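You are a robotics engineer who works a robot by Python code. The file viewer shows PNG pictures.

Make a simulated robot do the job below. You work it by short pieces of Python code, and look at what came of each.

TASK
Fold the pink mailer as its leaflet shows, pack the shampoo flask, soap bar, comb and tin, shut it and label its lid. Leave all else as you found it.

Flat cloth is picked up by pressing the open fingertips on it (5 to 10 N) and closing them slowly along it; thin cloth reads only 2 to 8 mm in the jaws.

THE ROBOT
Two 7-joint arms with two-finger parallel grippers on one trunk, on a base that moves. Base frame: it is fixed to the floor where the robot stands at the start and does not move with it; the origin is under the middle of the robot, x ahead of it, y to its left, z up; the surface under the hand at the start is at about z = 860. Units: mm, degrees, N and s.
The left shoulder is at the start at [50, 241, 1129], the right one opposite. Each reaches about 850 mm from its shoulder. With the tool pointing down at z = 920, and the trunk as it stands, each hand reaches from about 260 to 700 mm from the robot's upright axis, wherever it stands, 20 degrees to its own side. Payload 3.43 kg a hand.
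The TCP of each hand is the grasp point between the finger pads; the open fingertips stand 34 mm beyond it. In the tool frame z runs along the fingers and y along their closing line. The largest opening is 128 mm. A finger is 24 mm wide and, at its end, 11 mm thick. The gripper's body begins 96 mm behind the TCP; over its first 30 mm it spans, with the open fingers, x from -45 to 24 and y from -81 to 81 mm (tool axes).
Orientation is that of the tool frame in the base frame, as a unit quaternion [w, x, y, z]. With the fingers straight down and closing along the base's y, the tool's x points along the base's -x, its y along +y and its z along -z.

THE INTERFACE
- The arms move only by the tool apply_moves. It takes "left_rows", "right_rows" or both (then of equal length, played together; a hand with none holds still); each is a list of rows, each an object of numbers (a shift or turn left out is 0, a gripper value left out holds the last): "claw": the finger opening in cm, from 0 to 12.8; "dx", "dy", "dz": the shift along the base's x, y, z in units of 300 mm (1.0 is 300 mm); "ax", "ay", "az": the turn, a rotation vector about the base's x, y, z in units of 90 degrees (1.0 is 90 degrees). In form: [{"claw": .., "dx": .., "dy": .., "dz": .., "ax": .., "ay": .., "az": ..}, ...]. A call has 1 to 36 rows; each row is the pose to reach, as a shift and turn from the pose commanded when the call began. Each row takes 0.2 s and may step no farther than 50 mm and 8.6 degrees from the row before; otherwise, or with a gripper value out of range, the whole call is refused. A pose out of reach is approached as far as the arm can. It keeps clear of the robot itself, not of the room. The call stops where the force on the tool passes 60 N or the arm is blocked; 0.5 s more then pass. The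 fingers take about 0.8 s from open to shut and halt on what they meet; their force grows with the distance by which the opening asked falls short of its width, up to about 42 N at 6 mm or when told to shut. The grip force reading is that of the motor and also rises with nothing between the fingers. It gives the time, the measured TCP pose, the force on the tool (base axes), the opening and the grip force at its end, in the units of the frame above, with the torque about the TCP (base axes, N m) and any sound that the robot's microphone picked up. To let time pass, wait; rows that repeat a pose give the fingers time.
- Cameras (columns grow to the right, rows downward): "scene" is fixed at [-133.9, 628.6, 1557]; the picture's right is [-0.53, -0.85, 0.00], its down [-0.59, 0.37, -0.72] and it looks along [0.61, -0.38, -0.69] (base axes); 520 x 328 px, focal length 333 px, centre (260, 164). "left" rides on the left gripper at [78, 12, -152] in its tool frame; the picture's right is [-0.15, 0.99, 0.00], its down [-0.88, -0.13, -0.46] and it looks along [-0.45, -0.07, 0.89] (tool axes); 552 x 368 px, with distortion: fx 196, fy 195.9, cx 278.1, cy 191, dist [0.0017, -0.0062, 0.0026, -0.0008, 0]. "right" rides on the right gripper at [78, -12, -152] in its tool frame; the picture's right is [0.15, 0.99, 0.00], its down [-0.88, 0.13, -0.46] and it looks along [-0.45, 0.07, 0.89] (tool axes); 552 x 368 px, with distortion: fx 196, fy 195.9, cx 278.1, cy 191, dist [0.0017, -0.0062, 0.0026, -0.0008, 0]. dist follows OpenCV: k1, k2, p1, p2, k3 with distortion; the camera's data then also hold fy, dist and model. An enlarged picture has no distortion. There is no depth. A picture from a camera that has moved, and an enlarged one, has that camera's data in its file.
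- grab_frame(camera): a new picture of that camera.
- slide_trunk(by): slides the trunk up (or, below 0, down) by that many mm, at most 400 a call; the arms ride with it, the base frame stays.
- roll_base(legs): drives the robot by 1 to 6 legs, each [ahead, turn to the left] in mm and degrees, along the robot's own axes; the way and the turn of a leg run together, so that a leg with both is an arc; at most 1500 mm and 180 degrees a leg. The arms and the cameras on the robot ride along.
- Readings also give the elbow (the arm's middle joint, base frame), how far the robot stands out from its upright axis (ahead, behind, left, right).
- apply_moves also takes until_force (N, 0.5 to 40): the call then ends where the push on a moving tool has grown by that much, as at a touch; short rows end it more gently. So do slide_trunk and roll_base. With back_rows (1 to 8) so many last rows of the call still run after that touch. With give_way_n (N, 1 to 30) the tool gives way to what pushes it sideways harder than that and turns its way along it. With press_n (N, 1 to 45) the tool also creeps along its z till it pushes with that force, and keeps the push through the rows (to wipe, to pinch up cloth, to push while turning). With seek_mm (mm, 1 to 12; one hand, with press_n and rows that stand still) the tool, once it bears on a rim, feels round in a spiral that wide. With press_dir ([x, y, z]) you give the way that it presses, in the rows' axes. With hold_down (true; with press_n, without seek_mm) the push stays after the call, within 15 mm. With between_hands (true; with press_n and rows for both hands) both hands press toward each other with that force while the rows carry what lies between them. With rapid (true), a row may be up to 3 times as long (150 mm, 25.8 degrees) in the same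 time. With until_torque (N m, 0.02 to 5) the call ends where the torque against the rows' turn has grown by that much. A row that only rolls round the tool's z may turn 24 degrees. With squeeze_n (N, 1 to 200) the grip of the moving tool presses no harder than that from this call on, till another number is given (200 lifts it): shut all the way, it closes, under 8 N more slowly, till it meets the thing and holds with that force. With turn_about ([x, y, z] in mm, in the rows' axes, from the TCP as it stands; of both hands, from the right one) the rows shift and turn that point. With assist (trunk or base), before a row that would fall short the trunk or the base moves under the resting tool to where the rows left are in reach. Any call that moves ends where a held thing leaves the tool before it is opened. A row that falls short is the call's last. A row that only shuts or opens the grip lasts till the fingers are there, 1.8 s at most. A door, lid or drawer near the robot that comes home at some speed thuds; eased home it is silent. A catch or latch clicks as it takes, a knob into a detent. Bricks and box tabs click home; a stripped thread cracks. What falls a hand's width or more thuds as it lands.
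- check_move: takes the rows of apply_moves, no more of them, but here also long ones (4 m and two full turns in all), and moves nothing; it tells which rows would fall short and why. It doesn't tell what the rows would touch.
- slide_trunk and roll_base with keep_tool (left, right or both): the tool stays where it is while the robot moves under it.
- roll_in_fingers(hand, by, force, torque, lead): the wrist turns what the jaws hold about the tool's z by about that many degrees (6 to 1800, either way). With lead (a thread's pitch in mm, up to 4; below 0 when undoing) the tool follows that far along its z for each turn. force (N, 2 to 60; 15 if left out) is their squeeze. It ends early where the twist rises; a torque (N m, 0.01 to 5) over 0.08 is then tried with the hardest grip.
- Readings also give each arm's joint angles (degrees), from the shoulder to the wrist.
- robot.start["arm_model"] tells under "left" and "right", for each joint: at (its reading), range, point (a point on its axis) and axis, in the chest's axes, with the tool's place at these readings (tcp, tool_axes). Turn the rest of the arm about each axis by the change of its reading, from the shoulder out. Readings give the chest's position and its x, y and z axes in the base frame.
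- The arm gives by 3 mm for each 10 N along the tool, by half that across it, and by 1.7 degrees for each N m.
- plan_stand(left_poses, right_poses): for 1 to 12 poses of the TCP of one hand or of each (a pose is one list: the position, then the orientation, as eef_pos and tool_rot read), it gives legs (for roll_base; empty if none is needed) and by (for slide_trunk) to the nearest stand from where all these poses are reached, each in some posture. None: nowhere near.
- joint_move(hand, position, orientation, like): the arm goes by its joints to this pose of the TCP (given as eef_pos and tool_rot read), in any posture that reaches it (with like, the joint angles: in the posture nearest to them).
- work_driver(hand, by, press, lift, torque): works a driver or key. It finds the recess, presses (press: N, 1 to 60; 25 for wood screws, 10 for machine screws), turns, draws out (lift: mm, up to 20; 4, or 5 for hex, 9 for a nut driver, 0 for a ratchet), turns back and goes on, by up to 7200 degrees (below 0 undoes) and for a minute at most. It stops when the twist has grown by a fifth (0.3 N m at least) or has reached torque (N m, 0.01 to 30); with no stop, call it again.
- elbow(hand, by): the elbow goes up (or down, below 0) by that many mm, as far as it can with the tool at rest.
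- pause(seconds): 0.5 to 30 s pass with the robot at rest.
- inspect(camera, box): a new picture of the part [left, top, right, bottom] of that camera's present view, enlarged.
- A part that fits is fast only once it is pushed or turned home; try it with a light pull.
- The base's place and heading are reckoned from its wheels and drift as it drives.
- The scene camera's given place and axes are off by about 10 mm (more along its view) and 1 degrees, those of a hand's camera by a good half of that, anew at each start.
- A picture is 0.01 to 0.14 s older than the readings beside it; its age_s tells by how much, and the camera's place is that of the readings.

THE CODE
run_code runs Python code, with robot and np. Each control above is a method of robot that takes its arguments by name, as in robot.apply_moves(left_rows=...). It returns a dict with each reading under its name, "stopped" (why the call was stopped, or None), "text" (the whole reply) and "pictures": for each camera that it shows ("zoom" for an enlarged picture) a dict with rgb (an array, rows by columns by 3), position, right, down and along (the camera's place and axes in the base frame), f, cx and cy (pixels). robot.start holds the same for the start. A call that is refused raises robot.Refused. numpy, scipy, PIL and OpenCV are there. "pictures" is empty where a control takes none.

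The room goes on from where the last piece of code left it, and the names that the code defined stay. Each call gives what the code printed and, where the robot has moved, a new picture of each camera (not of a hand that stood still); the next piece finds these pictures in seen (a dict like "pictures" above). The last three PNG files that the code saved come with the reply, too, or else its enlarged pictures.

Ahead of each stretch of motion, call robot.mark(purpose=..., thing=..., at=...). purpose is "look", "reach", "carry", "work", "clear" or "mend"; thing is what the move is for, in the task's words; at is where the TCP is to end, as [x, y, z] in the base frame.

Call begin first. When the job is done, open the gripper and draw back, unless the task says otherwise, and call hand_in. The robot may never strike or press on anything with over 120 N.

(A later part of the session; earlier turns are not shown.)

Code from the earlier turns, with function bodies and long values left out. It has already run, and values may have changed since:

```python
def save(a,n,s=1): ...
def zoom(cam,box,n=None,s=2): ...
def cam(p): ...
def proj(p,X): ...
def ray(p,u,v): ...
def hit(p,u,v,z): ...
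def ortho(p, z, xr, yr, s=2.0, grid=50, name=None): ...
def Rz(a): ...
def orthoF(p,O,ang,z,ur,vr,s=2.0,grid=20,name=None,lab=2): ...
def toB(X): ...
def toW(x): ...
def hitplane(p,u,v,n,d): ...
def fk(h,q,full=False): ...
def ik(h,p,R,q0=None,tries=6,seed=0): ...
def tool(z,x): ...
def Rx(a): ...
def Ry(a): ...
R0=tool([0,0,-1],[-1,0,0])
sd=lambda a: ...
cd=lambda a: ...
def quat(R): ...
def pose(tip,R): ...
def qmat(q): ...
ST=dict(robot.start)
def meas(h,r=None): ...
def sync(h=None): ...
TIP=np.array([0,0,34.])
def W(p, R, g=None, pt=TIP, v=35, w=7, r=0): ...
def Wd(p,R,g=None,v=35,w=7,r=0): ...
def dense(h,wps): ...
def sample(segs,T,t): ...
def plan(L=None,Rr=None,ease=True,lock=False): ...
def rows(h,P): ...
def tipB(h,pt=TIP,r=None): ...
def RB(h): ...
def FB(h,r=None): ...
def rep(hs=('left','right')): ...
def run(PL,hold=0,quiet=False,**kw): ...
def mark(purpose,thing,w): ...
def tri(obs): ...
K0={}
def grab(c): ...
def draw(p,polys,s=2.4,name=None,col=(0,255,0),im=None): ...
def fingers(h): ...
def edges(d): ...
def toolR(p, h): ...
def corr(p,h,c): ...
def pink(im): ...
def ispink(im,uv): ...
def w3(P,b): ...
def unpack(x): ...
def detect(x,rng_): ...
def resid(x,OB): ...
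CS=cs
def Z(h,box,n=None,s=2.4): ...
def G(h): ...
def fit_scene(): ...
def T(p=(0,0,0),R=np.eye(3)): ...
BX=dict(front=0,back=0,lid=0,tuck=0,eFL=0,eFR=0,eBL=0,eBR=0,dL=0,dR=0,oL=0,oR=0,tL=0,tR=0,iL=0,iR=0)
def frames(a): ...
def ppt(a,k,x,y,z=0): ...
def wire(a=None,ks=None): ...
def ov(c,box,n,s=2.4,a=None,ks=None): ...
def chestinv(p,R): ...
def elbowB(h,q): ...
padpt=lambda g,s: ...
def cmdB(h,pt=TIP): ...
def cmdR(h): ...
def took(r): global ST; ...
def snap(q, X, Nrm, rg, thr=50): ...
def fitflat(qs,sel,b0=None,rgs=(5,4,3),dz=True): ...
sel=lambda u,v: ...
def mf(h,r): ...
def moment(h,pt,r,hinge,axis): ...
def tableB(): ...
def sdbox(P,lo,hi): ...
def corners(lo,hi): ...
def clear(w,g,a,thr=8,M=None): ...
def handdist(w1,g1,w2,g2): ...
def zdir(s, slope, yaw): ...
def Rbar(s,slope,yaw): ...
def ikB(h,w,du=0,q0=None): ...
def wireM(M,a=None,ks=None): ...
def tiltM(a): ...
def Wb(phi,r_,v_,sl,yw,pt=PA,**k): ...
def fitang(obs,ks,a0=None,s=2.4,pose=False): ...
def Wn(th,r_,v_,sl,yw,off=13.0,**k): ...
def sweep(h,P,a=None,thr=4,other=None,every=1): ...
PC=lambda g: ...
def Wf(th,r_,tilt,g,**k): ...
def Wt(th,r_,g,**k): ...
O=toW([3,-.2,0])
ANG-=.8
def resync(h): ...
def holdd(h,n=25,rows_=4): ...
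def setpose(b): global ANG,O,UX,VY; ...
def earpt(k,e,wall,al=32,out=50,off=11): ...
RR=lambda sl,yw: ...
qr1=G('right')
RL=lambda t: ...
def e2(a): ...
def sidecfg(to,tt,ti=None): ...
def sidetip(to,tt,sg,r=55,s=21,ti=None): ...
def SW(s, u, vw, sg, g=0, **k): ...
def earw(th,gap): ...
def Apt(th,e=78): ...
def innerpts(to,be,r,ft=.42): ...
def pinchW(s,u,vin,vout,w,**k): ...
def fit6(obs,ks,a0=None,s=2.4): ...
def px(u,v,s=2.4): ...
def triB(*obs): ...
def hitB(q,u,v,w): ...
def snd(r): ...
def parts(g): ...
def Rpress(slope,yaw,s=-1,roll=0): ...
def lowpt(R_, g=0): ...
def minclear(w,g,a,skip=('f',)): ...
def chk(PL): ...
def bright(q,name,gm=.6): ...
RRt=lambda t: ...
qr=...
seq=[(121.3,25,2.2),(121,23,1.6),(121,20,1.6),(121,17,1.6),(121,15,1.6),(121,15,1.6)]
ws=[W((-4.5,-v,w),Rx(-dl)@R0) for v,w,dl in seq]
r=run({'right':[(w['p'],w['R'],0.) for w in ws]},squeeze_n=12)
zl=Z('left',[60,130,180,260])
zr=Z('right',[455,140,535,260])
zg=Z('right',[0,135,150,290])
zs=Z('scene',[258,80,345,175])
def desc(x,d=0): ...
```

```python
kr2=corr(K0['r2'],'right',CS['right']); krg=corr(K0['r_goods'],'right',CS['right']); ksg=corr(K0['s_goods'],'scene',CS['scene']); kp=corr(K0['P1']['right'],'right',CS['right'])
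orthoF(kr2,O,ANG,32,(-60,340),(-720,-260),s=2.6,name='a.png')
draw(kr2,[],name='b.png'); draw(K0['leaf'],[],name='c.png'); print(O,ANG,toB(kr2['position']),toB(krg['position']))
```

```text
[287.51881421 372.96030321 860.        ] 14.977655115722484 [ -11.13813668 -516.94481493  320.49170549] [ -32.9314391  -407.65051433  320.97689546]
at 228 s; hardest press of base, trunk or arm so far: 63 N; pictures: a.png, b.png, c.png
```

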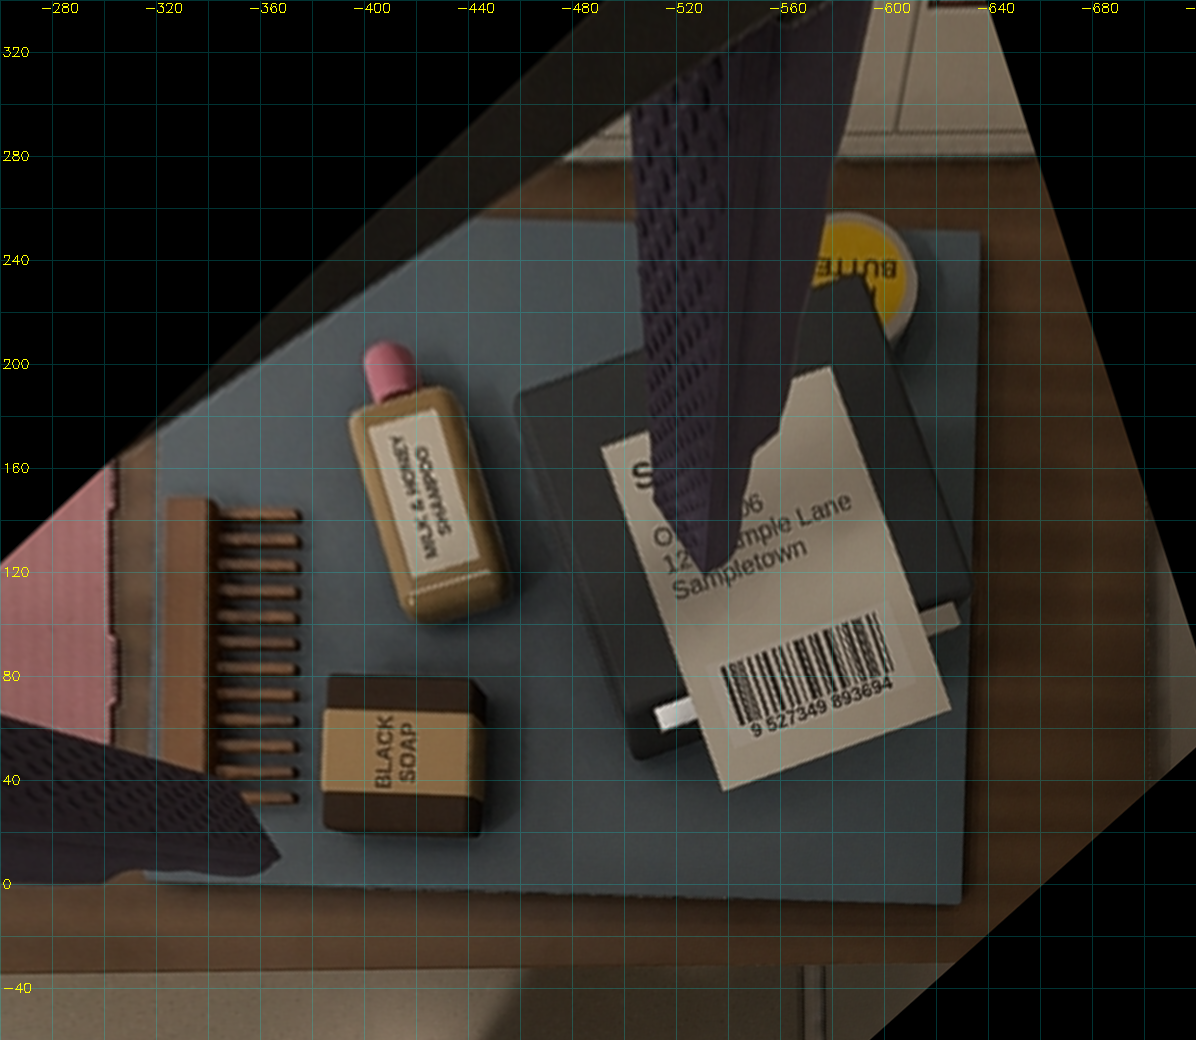

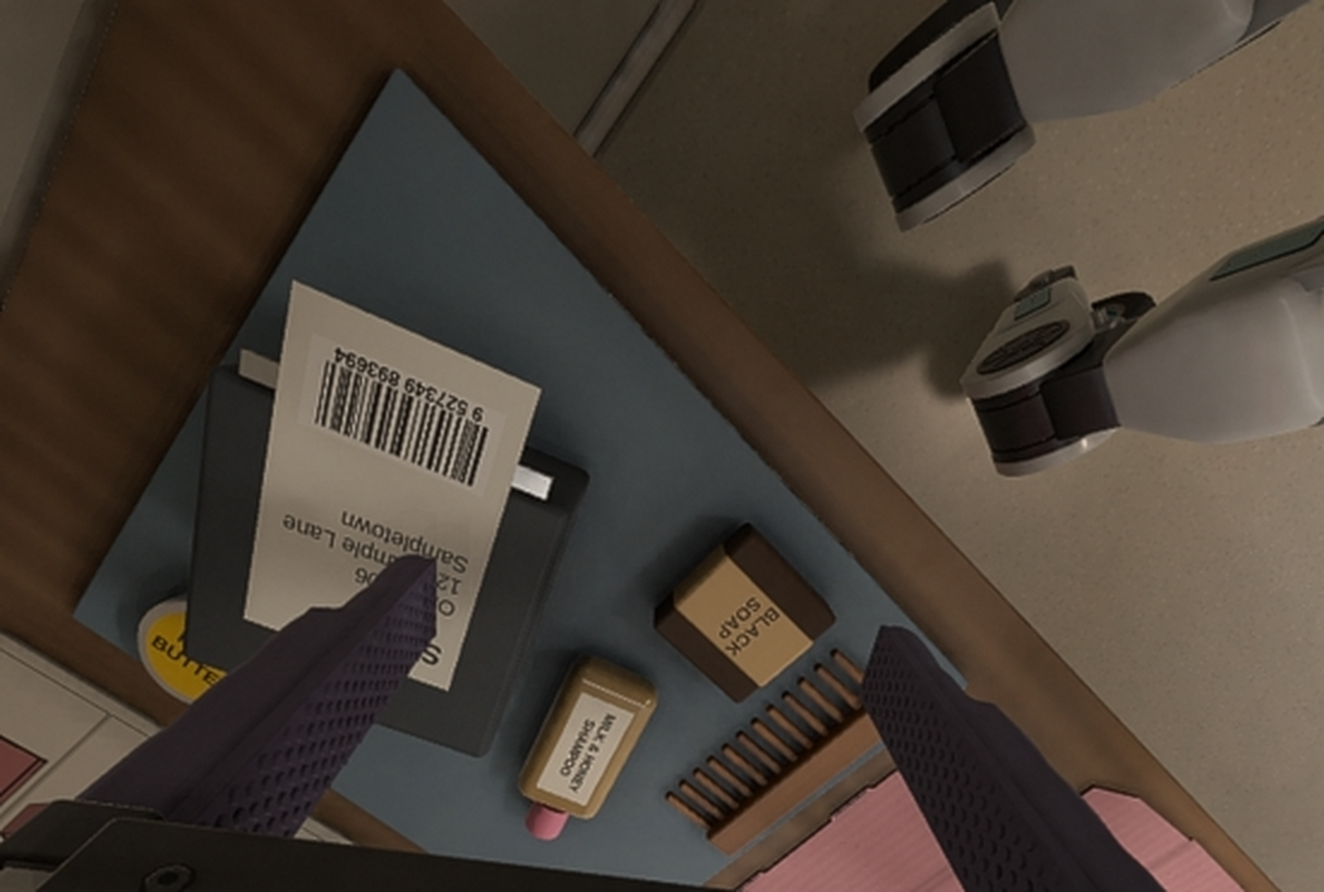

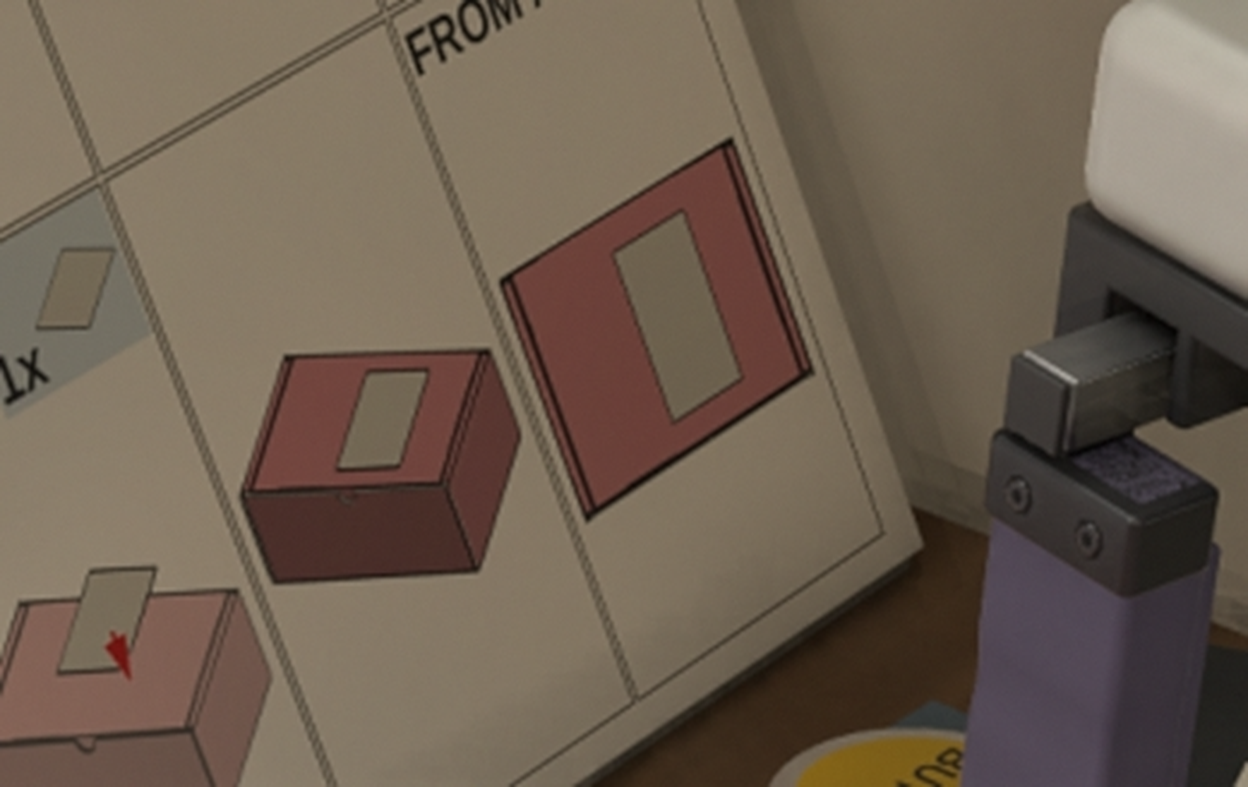

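```python
OG,AG=O.copy(),ANG
def gW(p): return np.asarray(p,float)@Rz(AG).T+OG
def gB(X): return (np.asarray(X,float)-OG)@Rz(AG)
def WG(p,R,g=None,pt=TIP,v=35,w=7,r=0):
    Rw=Rz(AG)@R; return dict(p=gW(p)-Rw@np.array(pt,float),R=Rw,g=g,pt=np.array(pt,float),v=v,w=w,r=r)
print(toB(ST['chest position']),toB([*ST['robot x, y, heading'][:2],860]))
for tilt in (0,12,20):
    w=WG((233,-586,14),Rz(18)@Ry(-tilt)@R0); print('tin',tilt,(Rz(18)@Ry(-tilt)@R0)[:,2].round(2),ikB('right',w))
for tilt,tv in ((15,15),(15,25),(20,30)):
    R_=Rz(18)@Rx(-tv)@Ry(-tilt)@R0; w=WG((233,-586,14),R_); print('tin',tilt,tv,R_[:,2].round(2),ikB('right',w))
for nm,p,yw in (('flask',(148,-424,14),15),('soap',(50,-414,14),0),('comb',(88,-345,12),0)):
    print(nm,ikB('right',WG(p,Rz(yw)@R0)))
q_=lambda R_: quat(Rz(AG)@R_)
for tilt in (0,18):
    w=WG((233,-586,14),Rz(18)@Ry(-tilt)@R0)
    print(robot.plan_stand(right_poses=[list(map(float,np.r_[w['p'],quat(w['R'])]))])['text'][:300])
```

```text
[-374.42793881  -12.72457305  272.7       ] [-373.61697751  -13.56263138    0.        ]
tin 0 [ 0.  0. -1.] (25.3, [90, 37, -74, 8, 74, -89, -46], [-51.0, -413.0, 278.0])
tin 12 [ 0.2   0.06 -0.98] (0.0, [86, 46, -68, 19, 79, -85, -44], [-81.0, -454.0, 265.0])
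tin 20 [ 0.33  0.11 -0.94] (0.0, [83, 59, -76, 40, 94, -76, -37], [-134.0, -502.0, 257.0])
tin 15 15 [ 0.32 -0.16 -0.93] (0.0, [84, 64, -81, 61, 77, -72, -20], [-154.0, -516.0, 259.0])
tin 15 25 [ 0.37 -0.31 -0.88] (0.0, [82, 66, -83, 73, 65, -70, -9], [-167.0, -524.0, 256.0])
tin 20 30 [ 0.47 -0.34 -0.81] (0.0, [80, 71, -84, 81, 59, -64, -4], [-191.0, -536.0, 254.0])
flask (0.0, [94, 61, -94, 79, 92, -90, 5], [-141.0, -508.0, 283.0])
soap (0.0, [89, 77, -87, 105, 90, -92, 30], [-219.0, -547.0, 273.0])
comb (0.0, [95, 64, -94, 102, 92, -89, 39], [-158.0, -519.0, 284.0])
legs: [[0.0, -90.0], [300.0, 0.0], [0.0, 105.0]]
by: 0.0
legs: [[0.0, -90.0], [225.0, 0.0], [0.0, 90.0]]
by: 0.0
at 228 s; hardest press of base, trunk or arm so far: 63 N; pictures: scene
```

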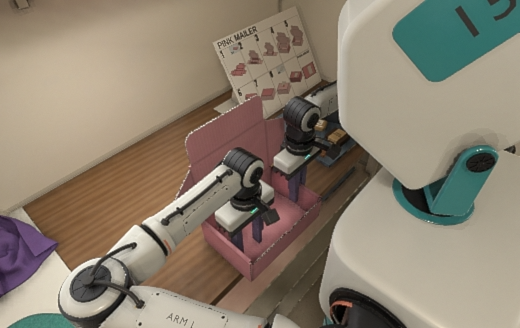

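```python
draw(krg,[],name='a.png'); draw(ksg,[],name='b.png'); draw(corr(K0['s2'],'scene',CS['scene']),[],name='c.png')
def reach(h,ws):
    P=[(w['p'],w['R'],30.) for w in ws]
    return robot.check_move(**{h+'_rows':rows(h,P)})['text'][:260]
up=W((-5,-120,130),R0)
for yw,tilt in ((18,15),(18,20),(0,20),(-15,20),(-30,15),(-30,20)):
    R_=Rz(yw)@Ry(-tilt)@R0; w=WG((233,-586,14),R_); print(yw,tilt,ikB('right',w),reach('right',[up,WG((100,-400,130),Rz(yw/2)@Ry(-tilt/2)@R0),WG((205,-575,110),R_),w]))
```

```text
18 15 (0.0, [84, 52, -71, 29, 85, -82, -40], [-104.0, -478.0, 259.0]) every row is in reach
18 20 (0.0, [83, 59, -76, 40, 94, -76, -37], [-134.0, -502.0, 257.0]) every row is in reach
0 20 (0.0, [79, 63, -71, 52, 84, -74, -11], [-150.0, -513.0, 249.0]) every row is in reach
-15 20 (0.0, [84, 64, -81, 57, 82, -72, 10], [-153.0, -516.0, 260.0]) every row is in reach
-30 15 (0.0, [84, 56, -78, 48, 77, -80, 23], [-122.0, -494.0, 259.0]) every row is in reach
-30 20 (0.0, [81, 62, -76, 59, 73, -76, 29], [-146.0, -511.0, 252.0]) every row is in reach
at 228 s; hardest press of base, trunk or arm so far: 63 N; pictures: scene, a.png, b.png, c.png
```

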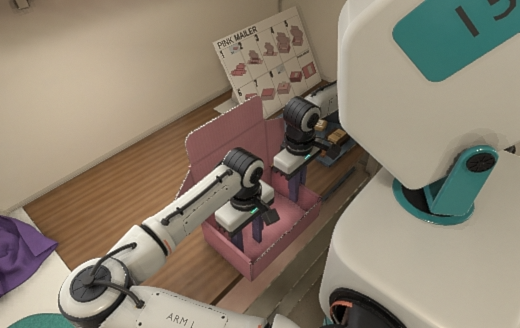

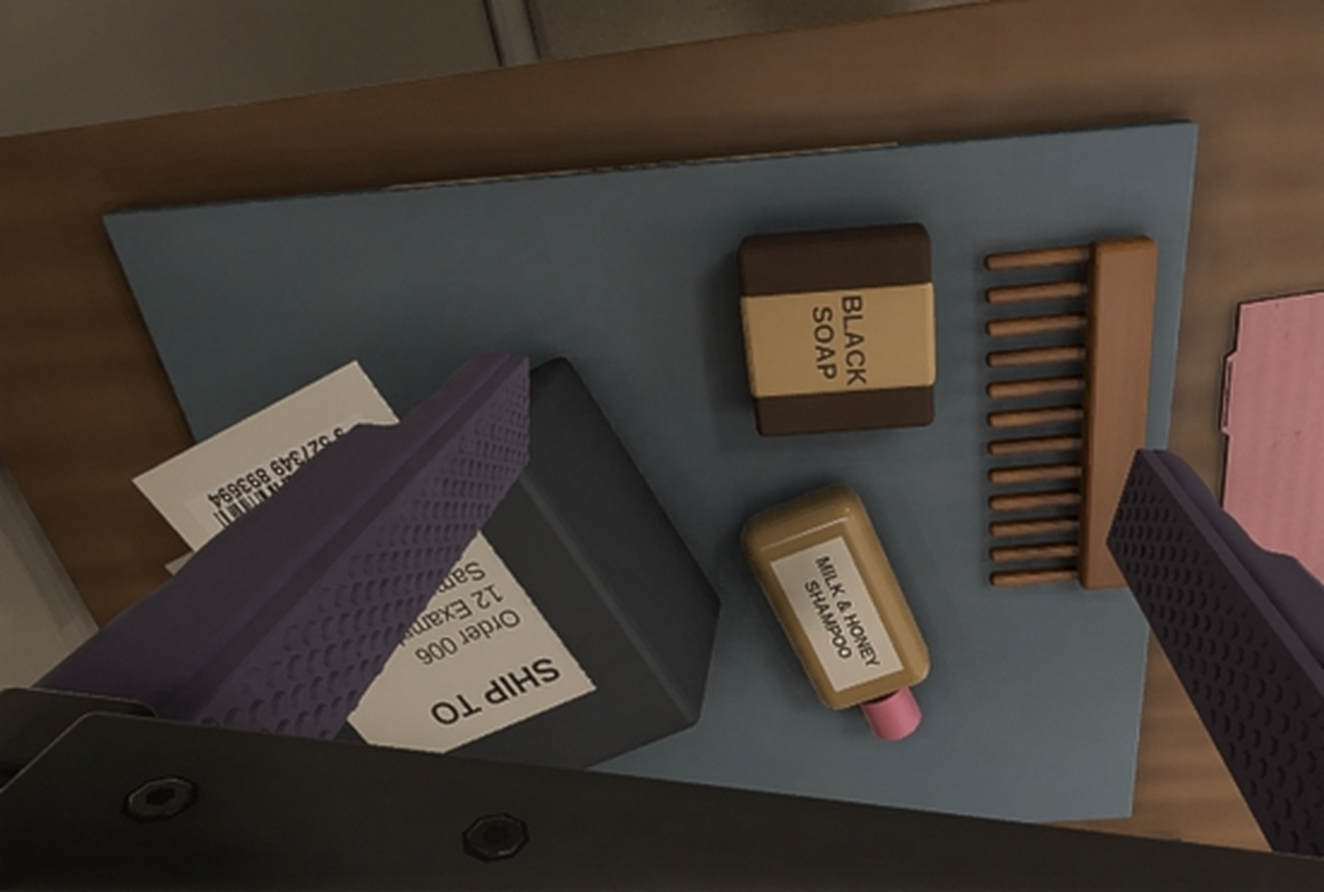

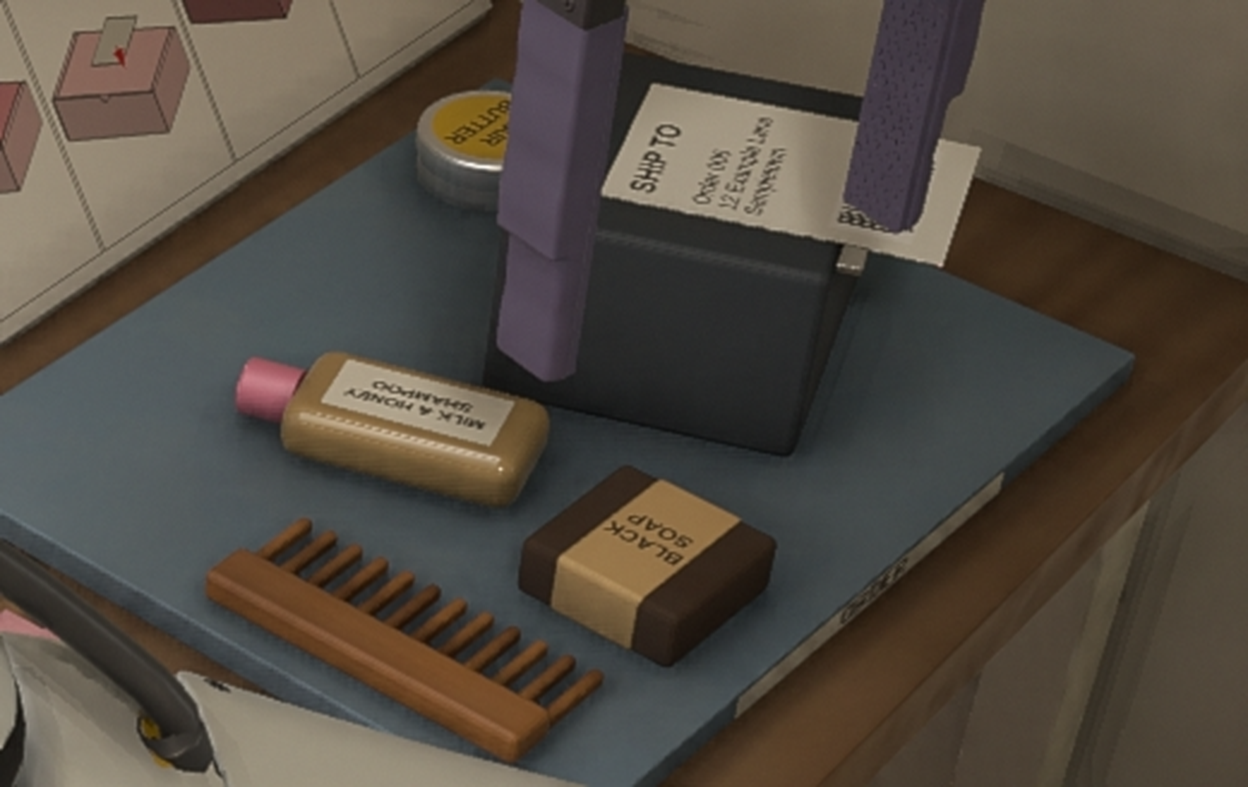

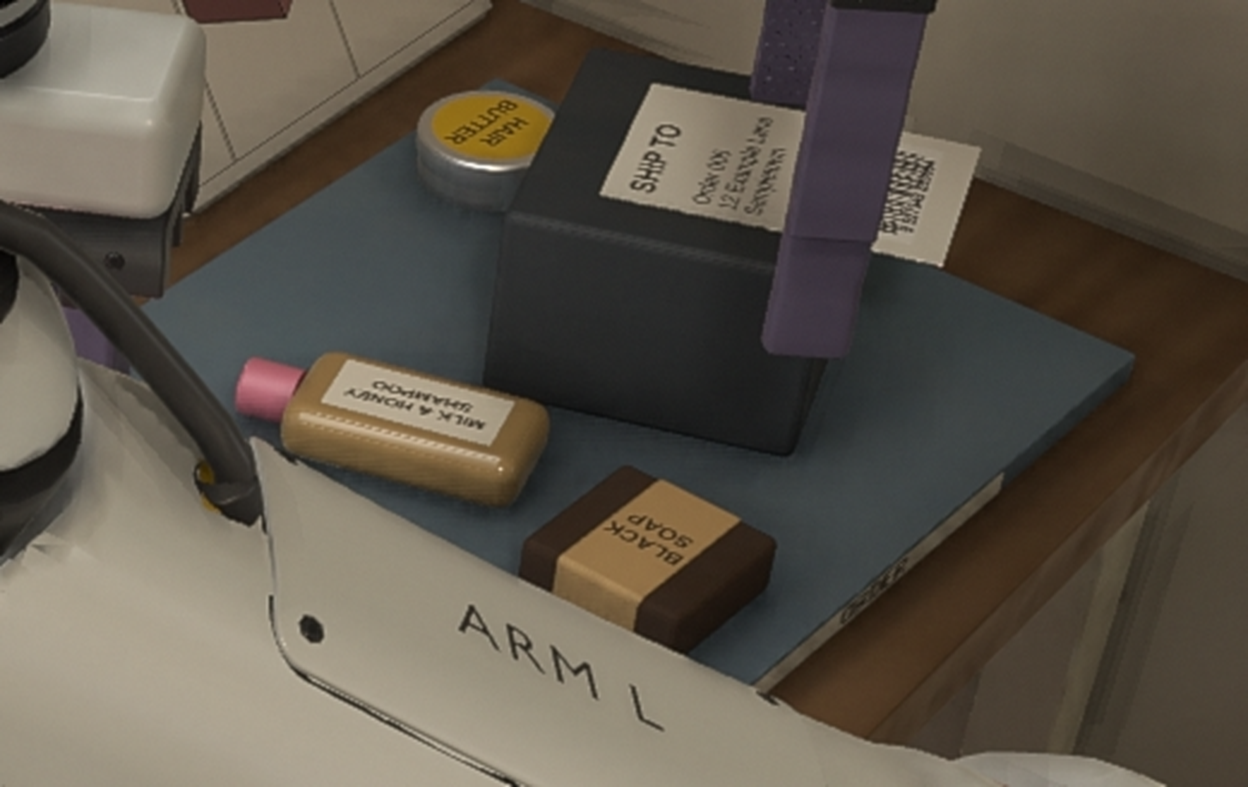

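```python
ks2=corr(K0['s2'],'scene',CS['scene'])
def triG(*obs):
    X,e=tri([(q,*px(u,v)) for q,u,v in obs]); return gB(X).round(1),e
T_={
'band near-left top (cur)':((ksg,637,604),(zg,356,265)),
'band far-left top (cur)':((ksg,558,566),(zg,415,405)),
'band near-right top (cur)':((ksg,739,518),(zg,18,218)),
'band far-right top (cur)':((ksg,661,480),(zg,104,366)),
'band near-left top (old)':((ksg,637,604),(krg,932,283)),
'band far-right top (old)':((ksg,661,480),(krg,750,397)),
'band near-left top (old2)':((krg,932,283),(kr2,815,645)),
'flask label c1 (cur)':((ksg,320,403),(zg,530,771)),
'flask label c2 (cur)':((ksg,492,445),(zg,348,583)),
'flask label c3 (cur)':((ksg,517,402),(zg,243,595)),
'flask label c4 (cur)':((ksg,347,360),(zg,432,781)),
'flask label c1 (old)':((ksg,320,403),(krg,902,667)),
'comb tooth0 (cur)':((ksg,598,677),(zg,545,238)),
'comb tooth0 (old)':((ksg,598,677),(krg,988,263)),
'comb spine near top (cur)':((ksg,512,740),(zg,775,275)),
'comb spine near top inner (cur)':((ksg,547,712),(zg,686,266)),
'mat corner':((ksg,1133,356),(kr2,398,69),(krg,104,216)),
'label c0':((ks2,944,264),(kr2,541,388),(krg,357,361)),
'label c1':((ks2,980,147),(kr2,294,281),(krg,134,480)),
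'label c2':((ks2,654,83),(kr2,244,619)),
'label c3':((ks2,601,194),(kr2,448,690),(krg,596,687)),
'disp top far-left':((ks2,508,214),(kr2,485,755),(krg,695,722)),
'disp top far-right':((ks2,595,50),(kr2,186,663)),
'disp bottom near-left':((ks2,793,455),(kr2,588,472),(krg,565,358)),
'disp bottom far-left':((ks2,485,382),(krg,719,601)),
}
for k,o in T_.items(): print(k,*triG(*o))
for w in (32,36,40): print('tin',w,gB(hit(ks2,*px(490,125),860+w)).round(1),gB(hit(kr2,*px(192,652),860+w)).round(1))
```

```text
band near-left top (cur) [  43.9 -382.5   25.3] [1.1, 1.1]
band far-left top (cur) [  62.9 -363.1   41.5] [0.9, 0.9]
band near-right top (cur) [  44.5 -443.2   24.3] [0.8, 0.8]
band far-right top (cur) [  71.3 -434.6   30.9] [1.6, 1.6]
band near-left top (old) [  39.5 -382.5   25.6] [3.0, 3.0]
band far-right top (old) [  70.5 -443.2   23.9] [3.4, 3.4]
band near-left top (old2) [  35.1 -383.9   34.3] [0.6, 0.6]
flask label c1 (cur) [ 175.5 -387.6   35.6] [0.8, 0.8]
flask label c2 (cur) [ 120.4 -407.9   34.3] [1.7, 1.7]
flask label c3 (cur) [ 129.8 -435.3   32.5] [1.8, 1.8]
flask label c4 (cur) [ 184.8 -414.4   34.6] [0.9, 0.9]
flask label c1 (old) [ 182.9 -402.2   22.3] [2.5, 2.5]
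comb tooth0 (cur) [  33.4 -346.3   23.6] [0.9, 0.9]
comb tooth0 (old) [  38.7 -363.     8.1] [2.5, 2.5]
comb spine near top (cur) [  31.4 -298.3   30. ] [0.2, 0.2]
comb spine near top inner (cur) [  20.2 -296.    49. ] [0.7, 0.7]
mat corner [  -4.9 -635.7    9.9] [6.1, 2.8, 3.4]
label c0 [  29.4 -534.2   82.6] [4.8, 2.2, 2.7]
label c1 [  56.  -606.    82.2] [6.0, 2.5, 3.6]
label c2 [ 168.4 -569.1   78.5] [2.5, 2.5]
label c3 [ 139.4 -496.8   79.2] [3.8, 1.8, 3.2]
disp top far-left [ 156.9 -468.3   77.3] [4.1, 2.9, 3.1]
disp top far-right [ 200.5 -577.8   76.6] [1.0, 1.0]
disp bottom near-left [  54.  -504.5    8.4] [4.2, 2.2, 2.1]
disp bottom far-left [ 158.6 -470.     5.2] [4.3, 4.3]
tin 32 [ 239.5 -574.7   32. ] [ 230.4 -589.2   32. ]
tin 36 [ 235.9 -569.1   36. ] [ 227.1 -588.2   36. ]
tin 40 [ 232.4 -563.5   40. ] [ 223.7 -587.2   40. ]
at 228 s; hardest press of base, trunk or arm so far: 63 N; pictures: none, as the robot has not moved
```

```python
T2={'band near-left':((krg,932,283),(kr2,815,645),(zg,356,265)),'band far-left':((krg,935,383),(kr2,757,690),(zg,415,405)),
'flask c1':((krg,902,667),(kr2,583,807),(zg,530,771)),'flask c2':((krg,840,536),(kr2,631,714),(zg,348,583)),'flask c3':((krg,770,566),(kr2,576,696),(zg,243,595)),'flask c4':((krg,838,693),(kr2,535,788),(zg,432,781)),
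'comb tooth0':((krg,988,263),(kr2,835,654),(zg,548,238)),'comb tooth11':((krg,993,580),(kr2,670,796),(zg,717,663)),
'label c0':((krg,357,361),(kr2,541,388),None),'label c1':((krg,134,480),(kr2,294,281),None),'label c3':((krg,596,687),(kr2,448,690),None),'disp far-left':((krg,695,722),(kr2,485,755),None),'disp bottom near-left':((krg,565,358),(kr2,588,472),None),'mat':((krg,104,216),(kr2,398,69),None)}
for k,(a_,b_,c_) in T2.items():
    X,e=triG(a_,b_); s=''
    if c_: s=(gB(hit(zg,*px(*c_[1:]),860+X[2]))-X).round(1)
    print(k,X,e,s)
orthoF(krg,OG,AG,34,(0,260),(-520,-300),s=4.4,name='a.png',grid=10)
orthoF(zg,OG,AG,34,(0,260),(-520,-300),s=4.4,name='b.png',grid=10)
```

```text
band near-left [  35.1 -383.9   34.3] [0.6, 0.6] [ 3.6 14.  -0. ]
band far-left [  68.9 -384.    28.1] [1.5, 1.5] [5.9 3.7 0. ]
flask c1 [ 175.1 -402.3   31.4] [1.4, 1.4] [ 6.2  9.9 -0. ]
flask c2 [ 118.5 -419.6   30.2] [0.9, 0.9] [6.9 7.6 0. ]
flask c3 [ 128.4 -445.1   29.9] [1.4, 1.4] [ 5.1  7.5 -0. ]
flask c4 [ 183.9 -427.1   30.6] [0.6, 0.6] [6.7 7.7 0. ]
comb tooth0 [  35.  -364.7   15.7] [0.5, 0.5] [ 4.  10.6  0. ]
comb tooth11 [ 149.3 -366.1   15.8] [0.2, 0.2] [ 5.1 12.2 -0. ]
label c0 [  26.8 -534.6   84.1] [0.2, 0.2] 
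label c1 [  52.5 -605.7   84.5] [0.4, 0.4] 
label c3 [ 133.2 -496.3   85.5] [0.7, 0.7] 
disp far-left [ 148.3 -468.6   85.8] [0.1, 0.1] 
disp bottom near-left [  51.5 -504.8   10.5] [0.1, 0.1] 
mat [  -7.5 -638.5    7.8] [0.5, 0.5]
at 228 s; hardest press of base, trunk or arm so far: 63 N; pictures: a.png, b.png
```

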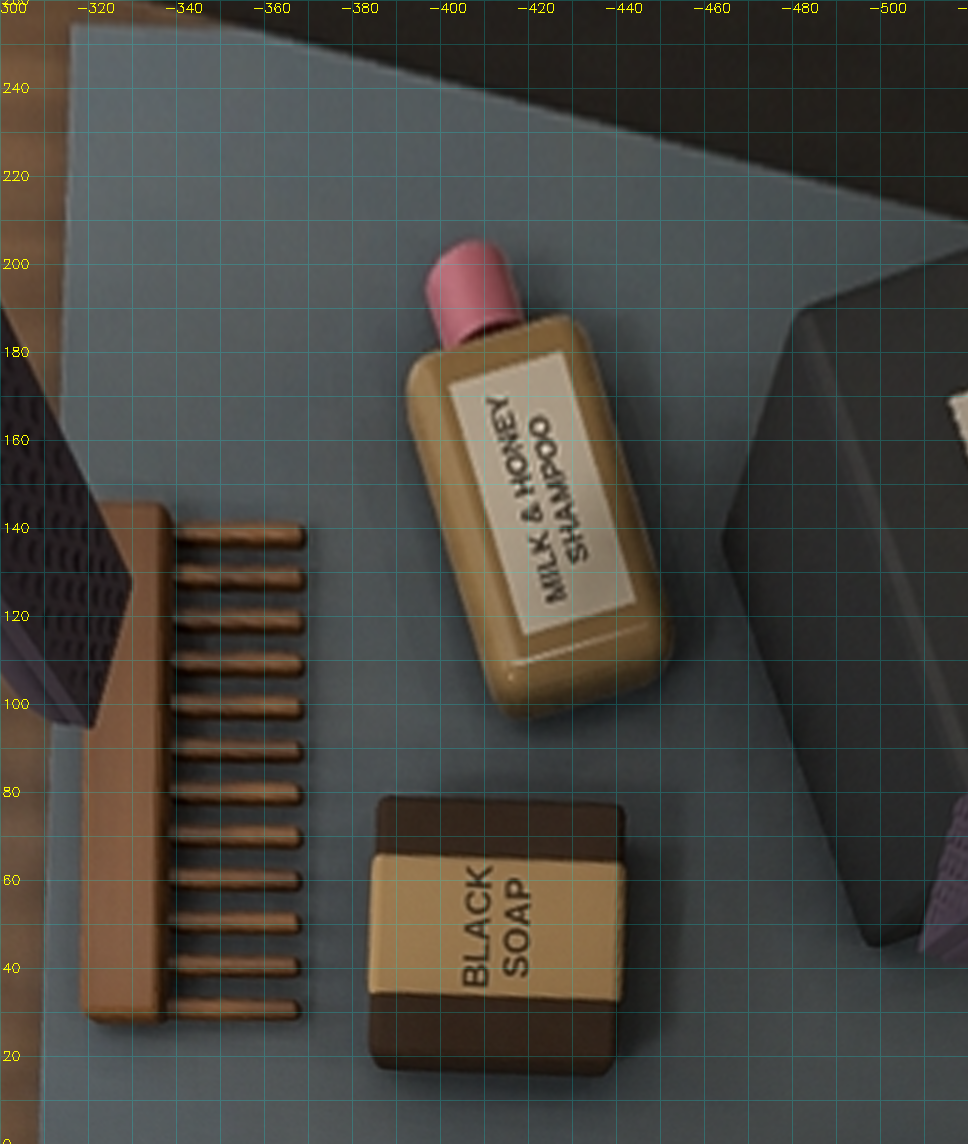

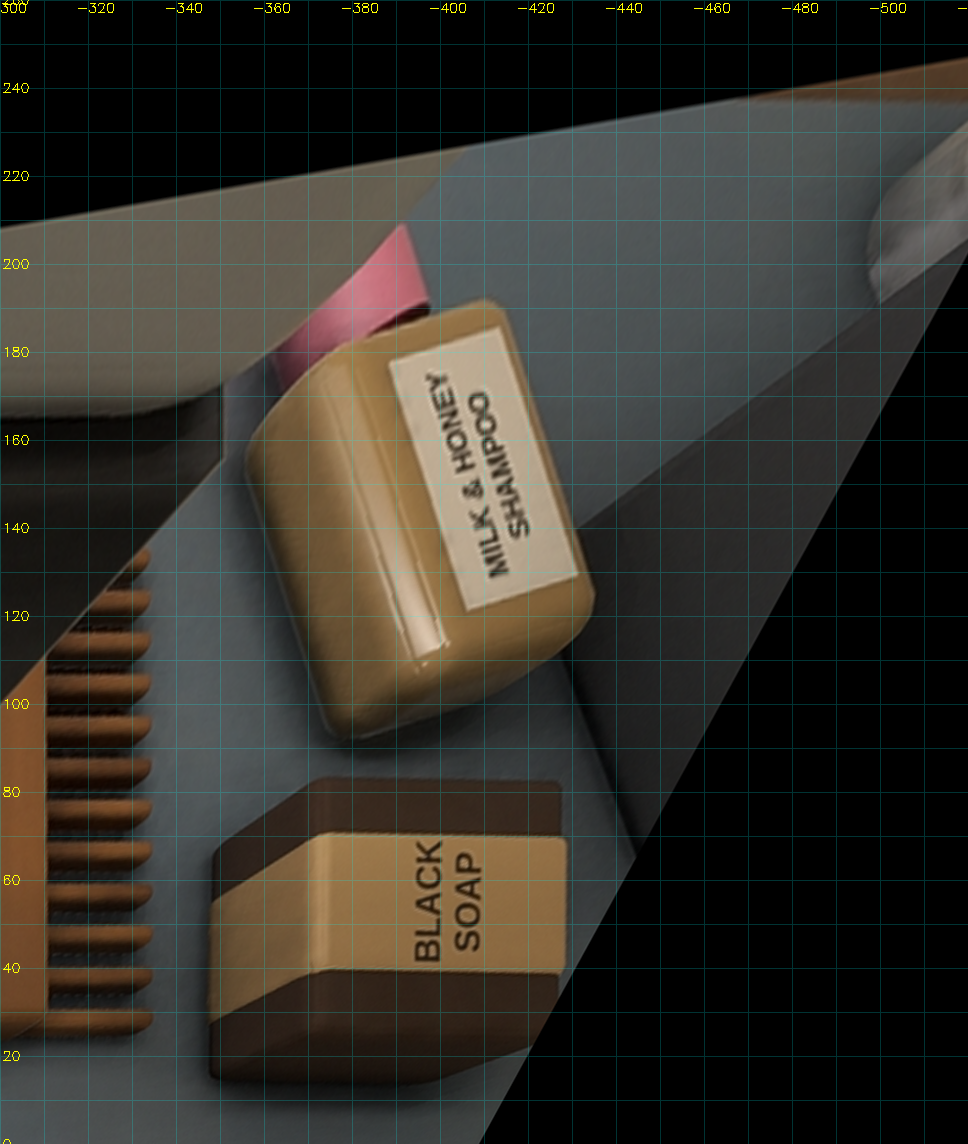

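```python
def shelfl(u,w): return gW(np.array([[u,v,w] for v in np.linspace(-700,700,15)]))
for nm,qq in (('a',qr1),('b',qr)):
    im=draw(qq,[shelfl(534,455)],col=(255,0,0)); im=draw(qq,[shelfl(330,455)],im=im,col=(0,255,0)); draw(qq,[shelfl(230,455)],im=im,col=(0,0,255),name=nm+'.png'); print(gB(qq['position']))
qs=G('scene'); im=draw(qs,[shelfl(534,455),shelfl(534,0)],col=(255,0,0)); im=draw(qs,[shelfl(330,455)],im=im,col=(0,255,0)); draw(qs,[shelfl(230,455)],im=im,col=(0,0,255),name='c.png')
```

```text
[-173.75242182 -311.17431105  158.80758803]
[-141.85738419 -448.65734426  170.53003142]
at 228 s; hardest press of base, trunk or arm so far: 63 N; pictures: a.png, b.png, c.png
```

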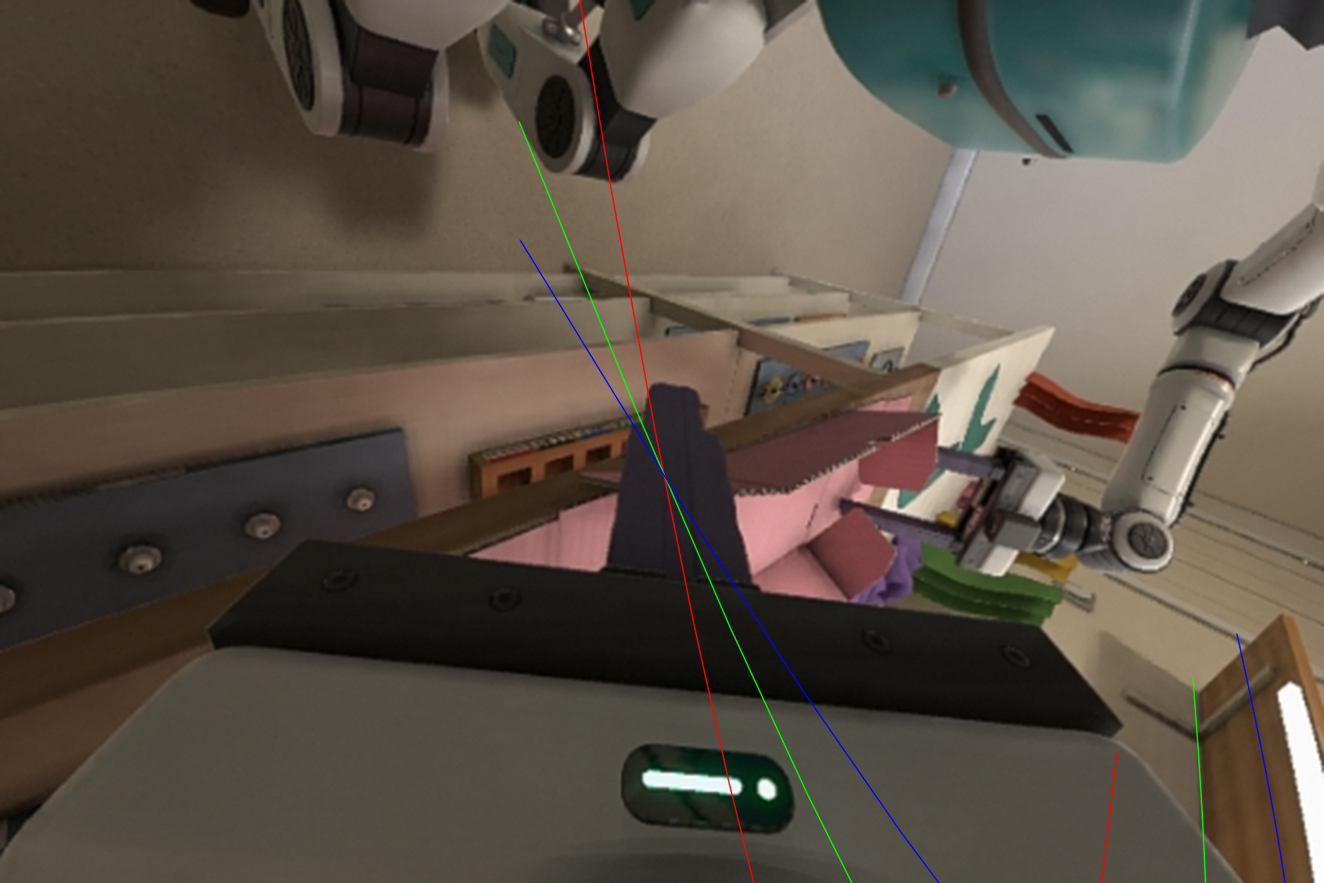

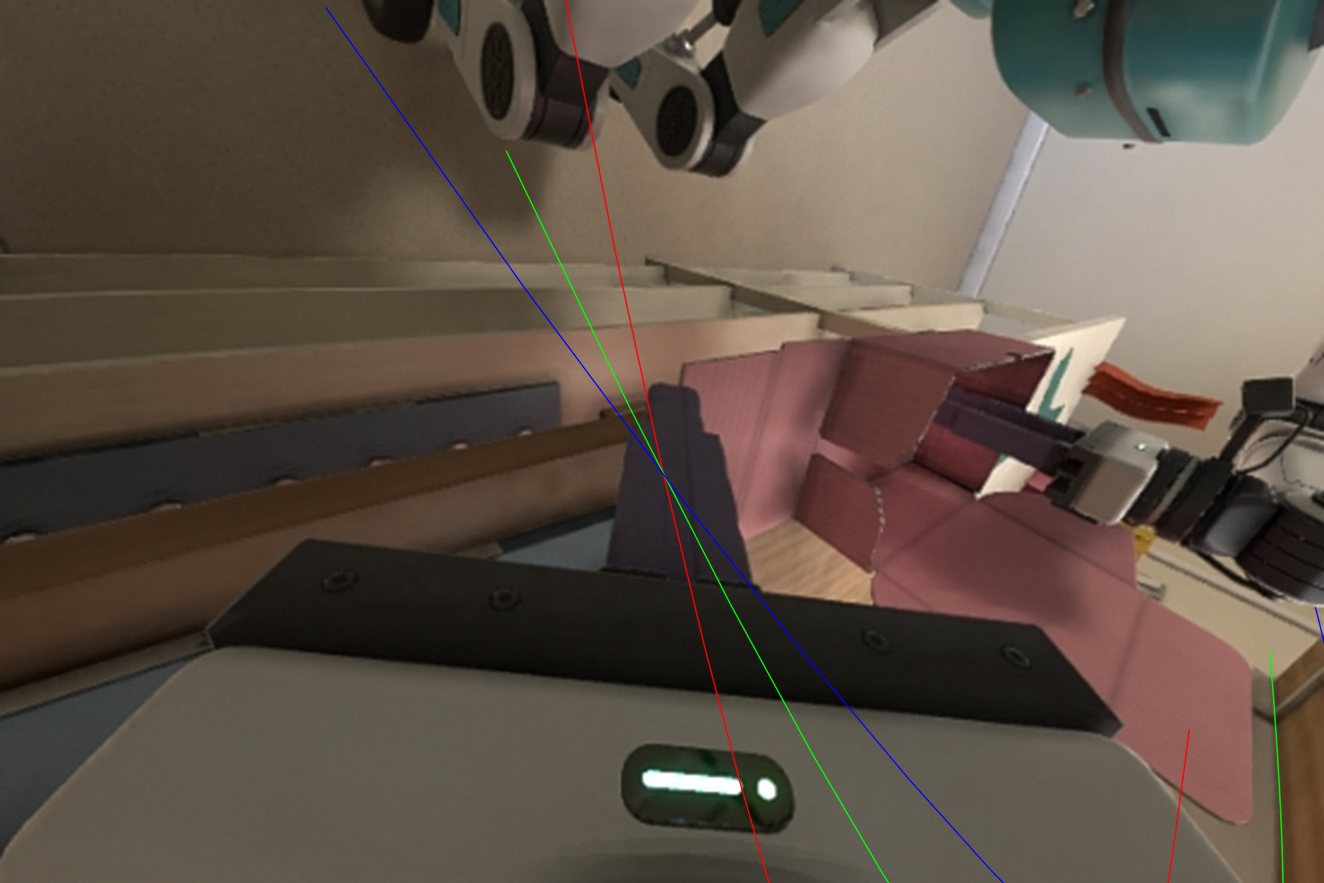

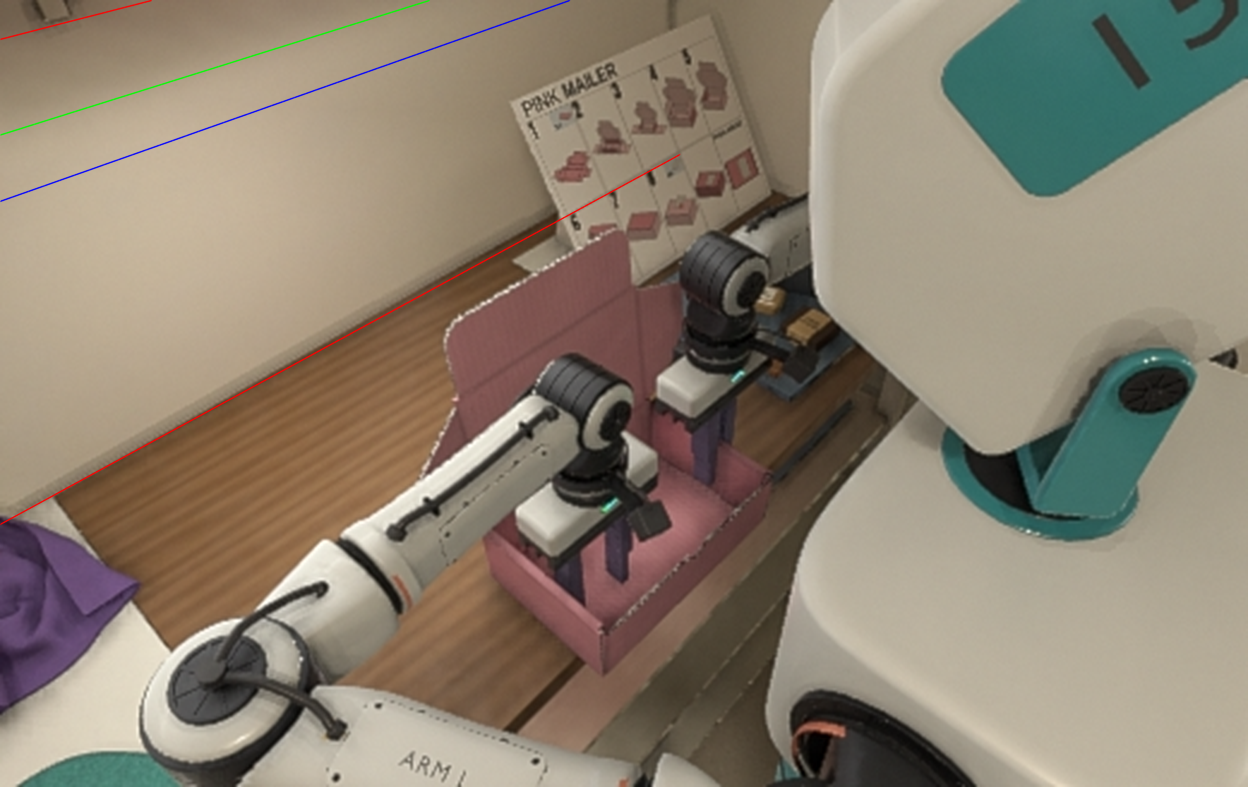

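```python
BX.update(oR=90,tR=86,iR=94,eFR=90,eBR=90,tL=84,iL=96)
tr=tipB('right'); tl=tipB('left'); print(tr,tl,cmdB('right'),cmdB('left'))
Rc=Rx(-1)@R0
L1=[W((-12,66,40),R0,48,v=18,r=.6),W((-12,72,112),R0,44,v=28)]
PLl=plan(L1,None)['left']
w=W((tr[0],tr[1],tr[2]+.3),Rc); PRr=[(w['p'],w['R'],0.)]*len(PLl)
P={'left':PLl,'right':PRr}
mark('clear','floor of the pink mailer',L1[-1])
if chk(P):
    r=run(P,squeeze_n=18); snd(r)
    sync('left'); tr=tipB('right')
    Rr=[W((tr[0]+85,tr[1],tr[2]+.5),Rc,0,v=11)]
    Lw=[W((10,150,175),Rz(-30)@R0,40,v=30,w=8,r=1.5),W((70,235,235),Rz(-68)@R0,40,v=30,w=8)]
    P=plan(Lw,Rr); sweep('left',P['left'],BX,thr=25); print([ikB('left',w) for w in Lw],Lw[-1]['R'][:,0].round(2))
    okk=chk(P)
```

```text
[  -4.82461743 -120.19245883   23.00251782] [-11.52209409  65.58893743   3.20169963] [  -4.5 -121.    15. ] [-12.43145194  67.3699904   -3.97152513]
7 rows: every row is in reach
t 230.0
 left: tip [-11.7  69.8 107. ] z [ 0.01 -0.   -1.  ] F [0.6 0.  0. ] T [-0.02 -0.    0.  ] gap 44.4 gf 0.0 err [ 0.1 -2.1 -5. ] q [98, 27, -79, 113, 102, -100, 86]
 right: tip [  -4.8 -118.6   22.6] z [-0.   -0.01 -1.  ] F [ 0.8 -0.1  0.2] T [ 0.21 -0.09  0.01] gap 9.1 gf 15.0 err [ 0.1  1.4 -0.7] q [91, 37, -87, 120, 93, -93, 85]
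sound: []
  row 4 [ 18. 159. 181.] f+/dL:24 999
  row 5 [ 28. 176. 193.] f+/dL:19 999
  row 6 [ 40. 193. 205.] f+/dL:22 999
[(0.0, [123, 39, -98, 108, 119, -95, 37], [-124.0, 417.0, 409.0]), (0.0, [130, 42, -104, 89, 119, -104, -23], [-146.0, 428.0, 424.0])] [-0.6  0.8  0. ]
10 rows: every row is in reach
at 230 s; hardest press of base, trunk or arm so far: 63 N; pictures: scene, left
```

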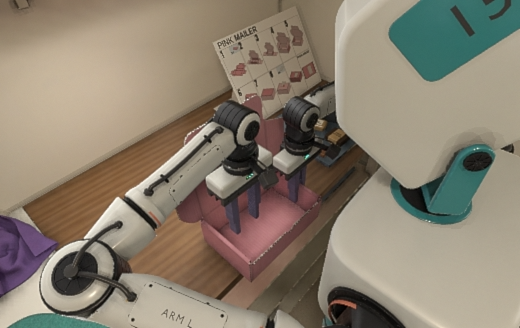

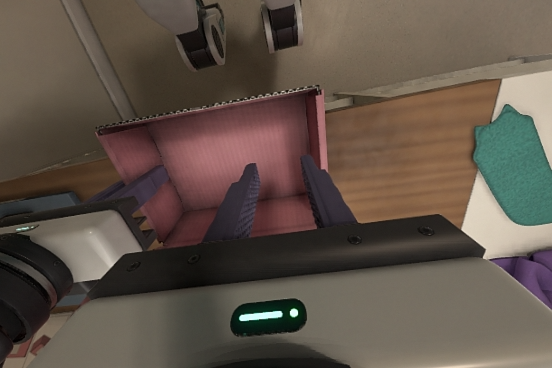

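```python
Lw=[W((20,140,180),Rz(-28)@R0,40,v=28,w=8,r=1.5),W((112,205,245),Rz(-70)@R0,40,v=28,w=8)]
P=plan(Lw,Rr)
if chk(P):
    mark('carry','pink mailer: slide it fully onto the table',Rr[-1])
    r=run(P); snd(r)
    setpose(np.r_[toW([85,1,0])[:2],ANG])
    q=Z('scene',[130,70,330,280]); qr=G('right'); ql=G('left')
    draw(q,wire(),name='a.png'); draw(qr,wire(),name='b.png'); draw(ql,wire(),name='c.png')
```

```text
11 rows: every row is in reach
t 232.7
 left: tip [110.6 207.7 244.2] z [ 0.  0. -1.] F [ 0.1 -0.1  0. ] T [0.   0.01 0.  ] gap 39.2 gf 0.1 err [-1.5  2.6 -0.8] q [122, 33, -96, 76, 114, -108, -26]
 right: tip [  81.2 -116.7   21.9] z [-0.   -0.01 -1.  ] F [-0.2  0.6  0.1] T [ 0.26 -0.11  0.09] gap 9.1 gf 15.5 err [ 1.2  1.8 -1.2] q [91, 32, -88, 100, 92, -93, 70]
sound: []
at 233 s; hardest press of base, trunk or arm so far: 63 N; pictures: scene, right, left, a.png, b.png, c.png
```

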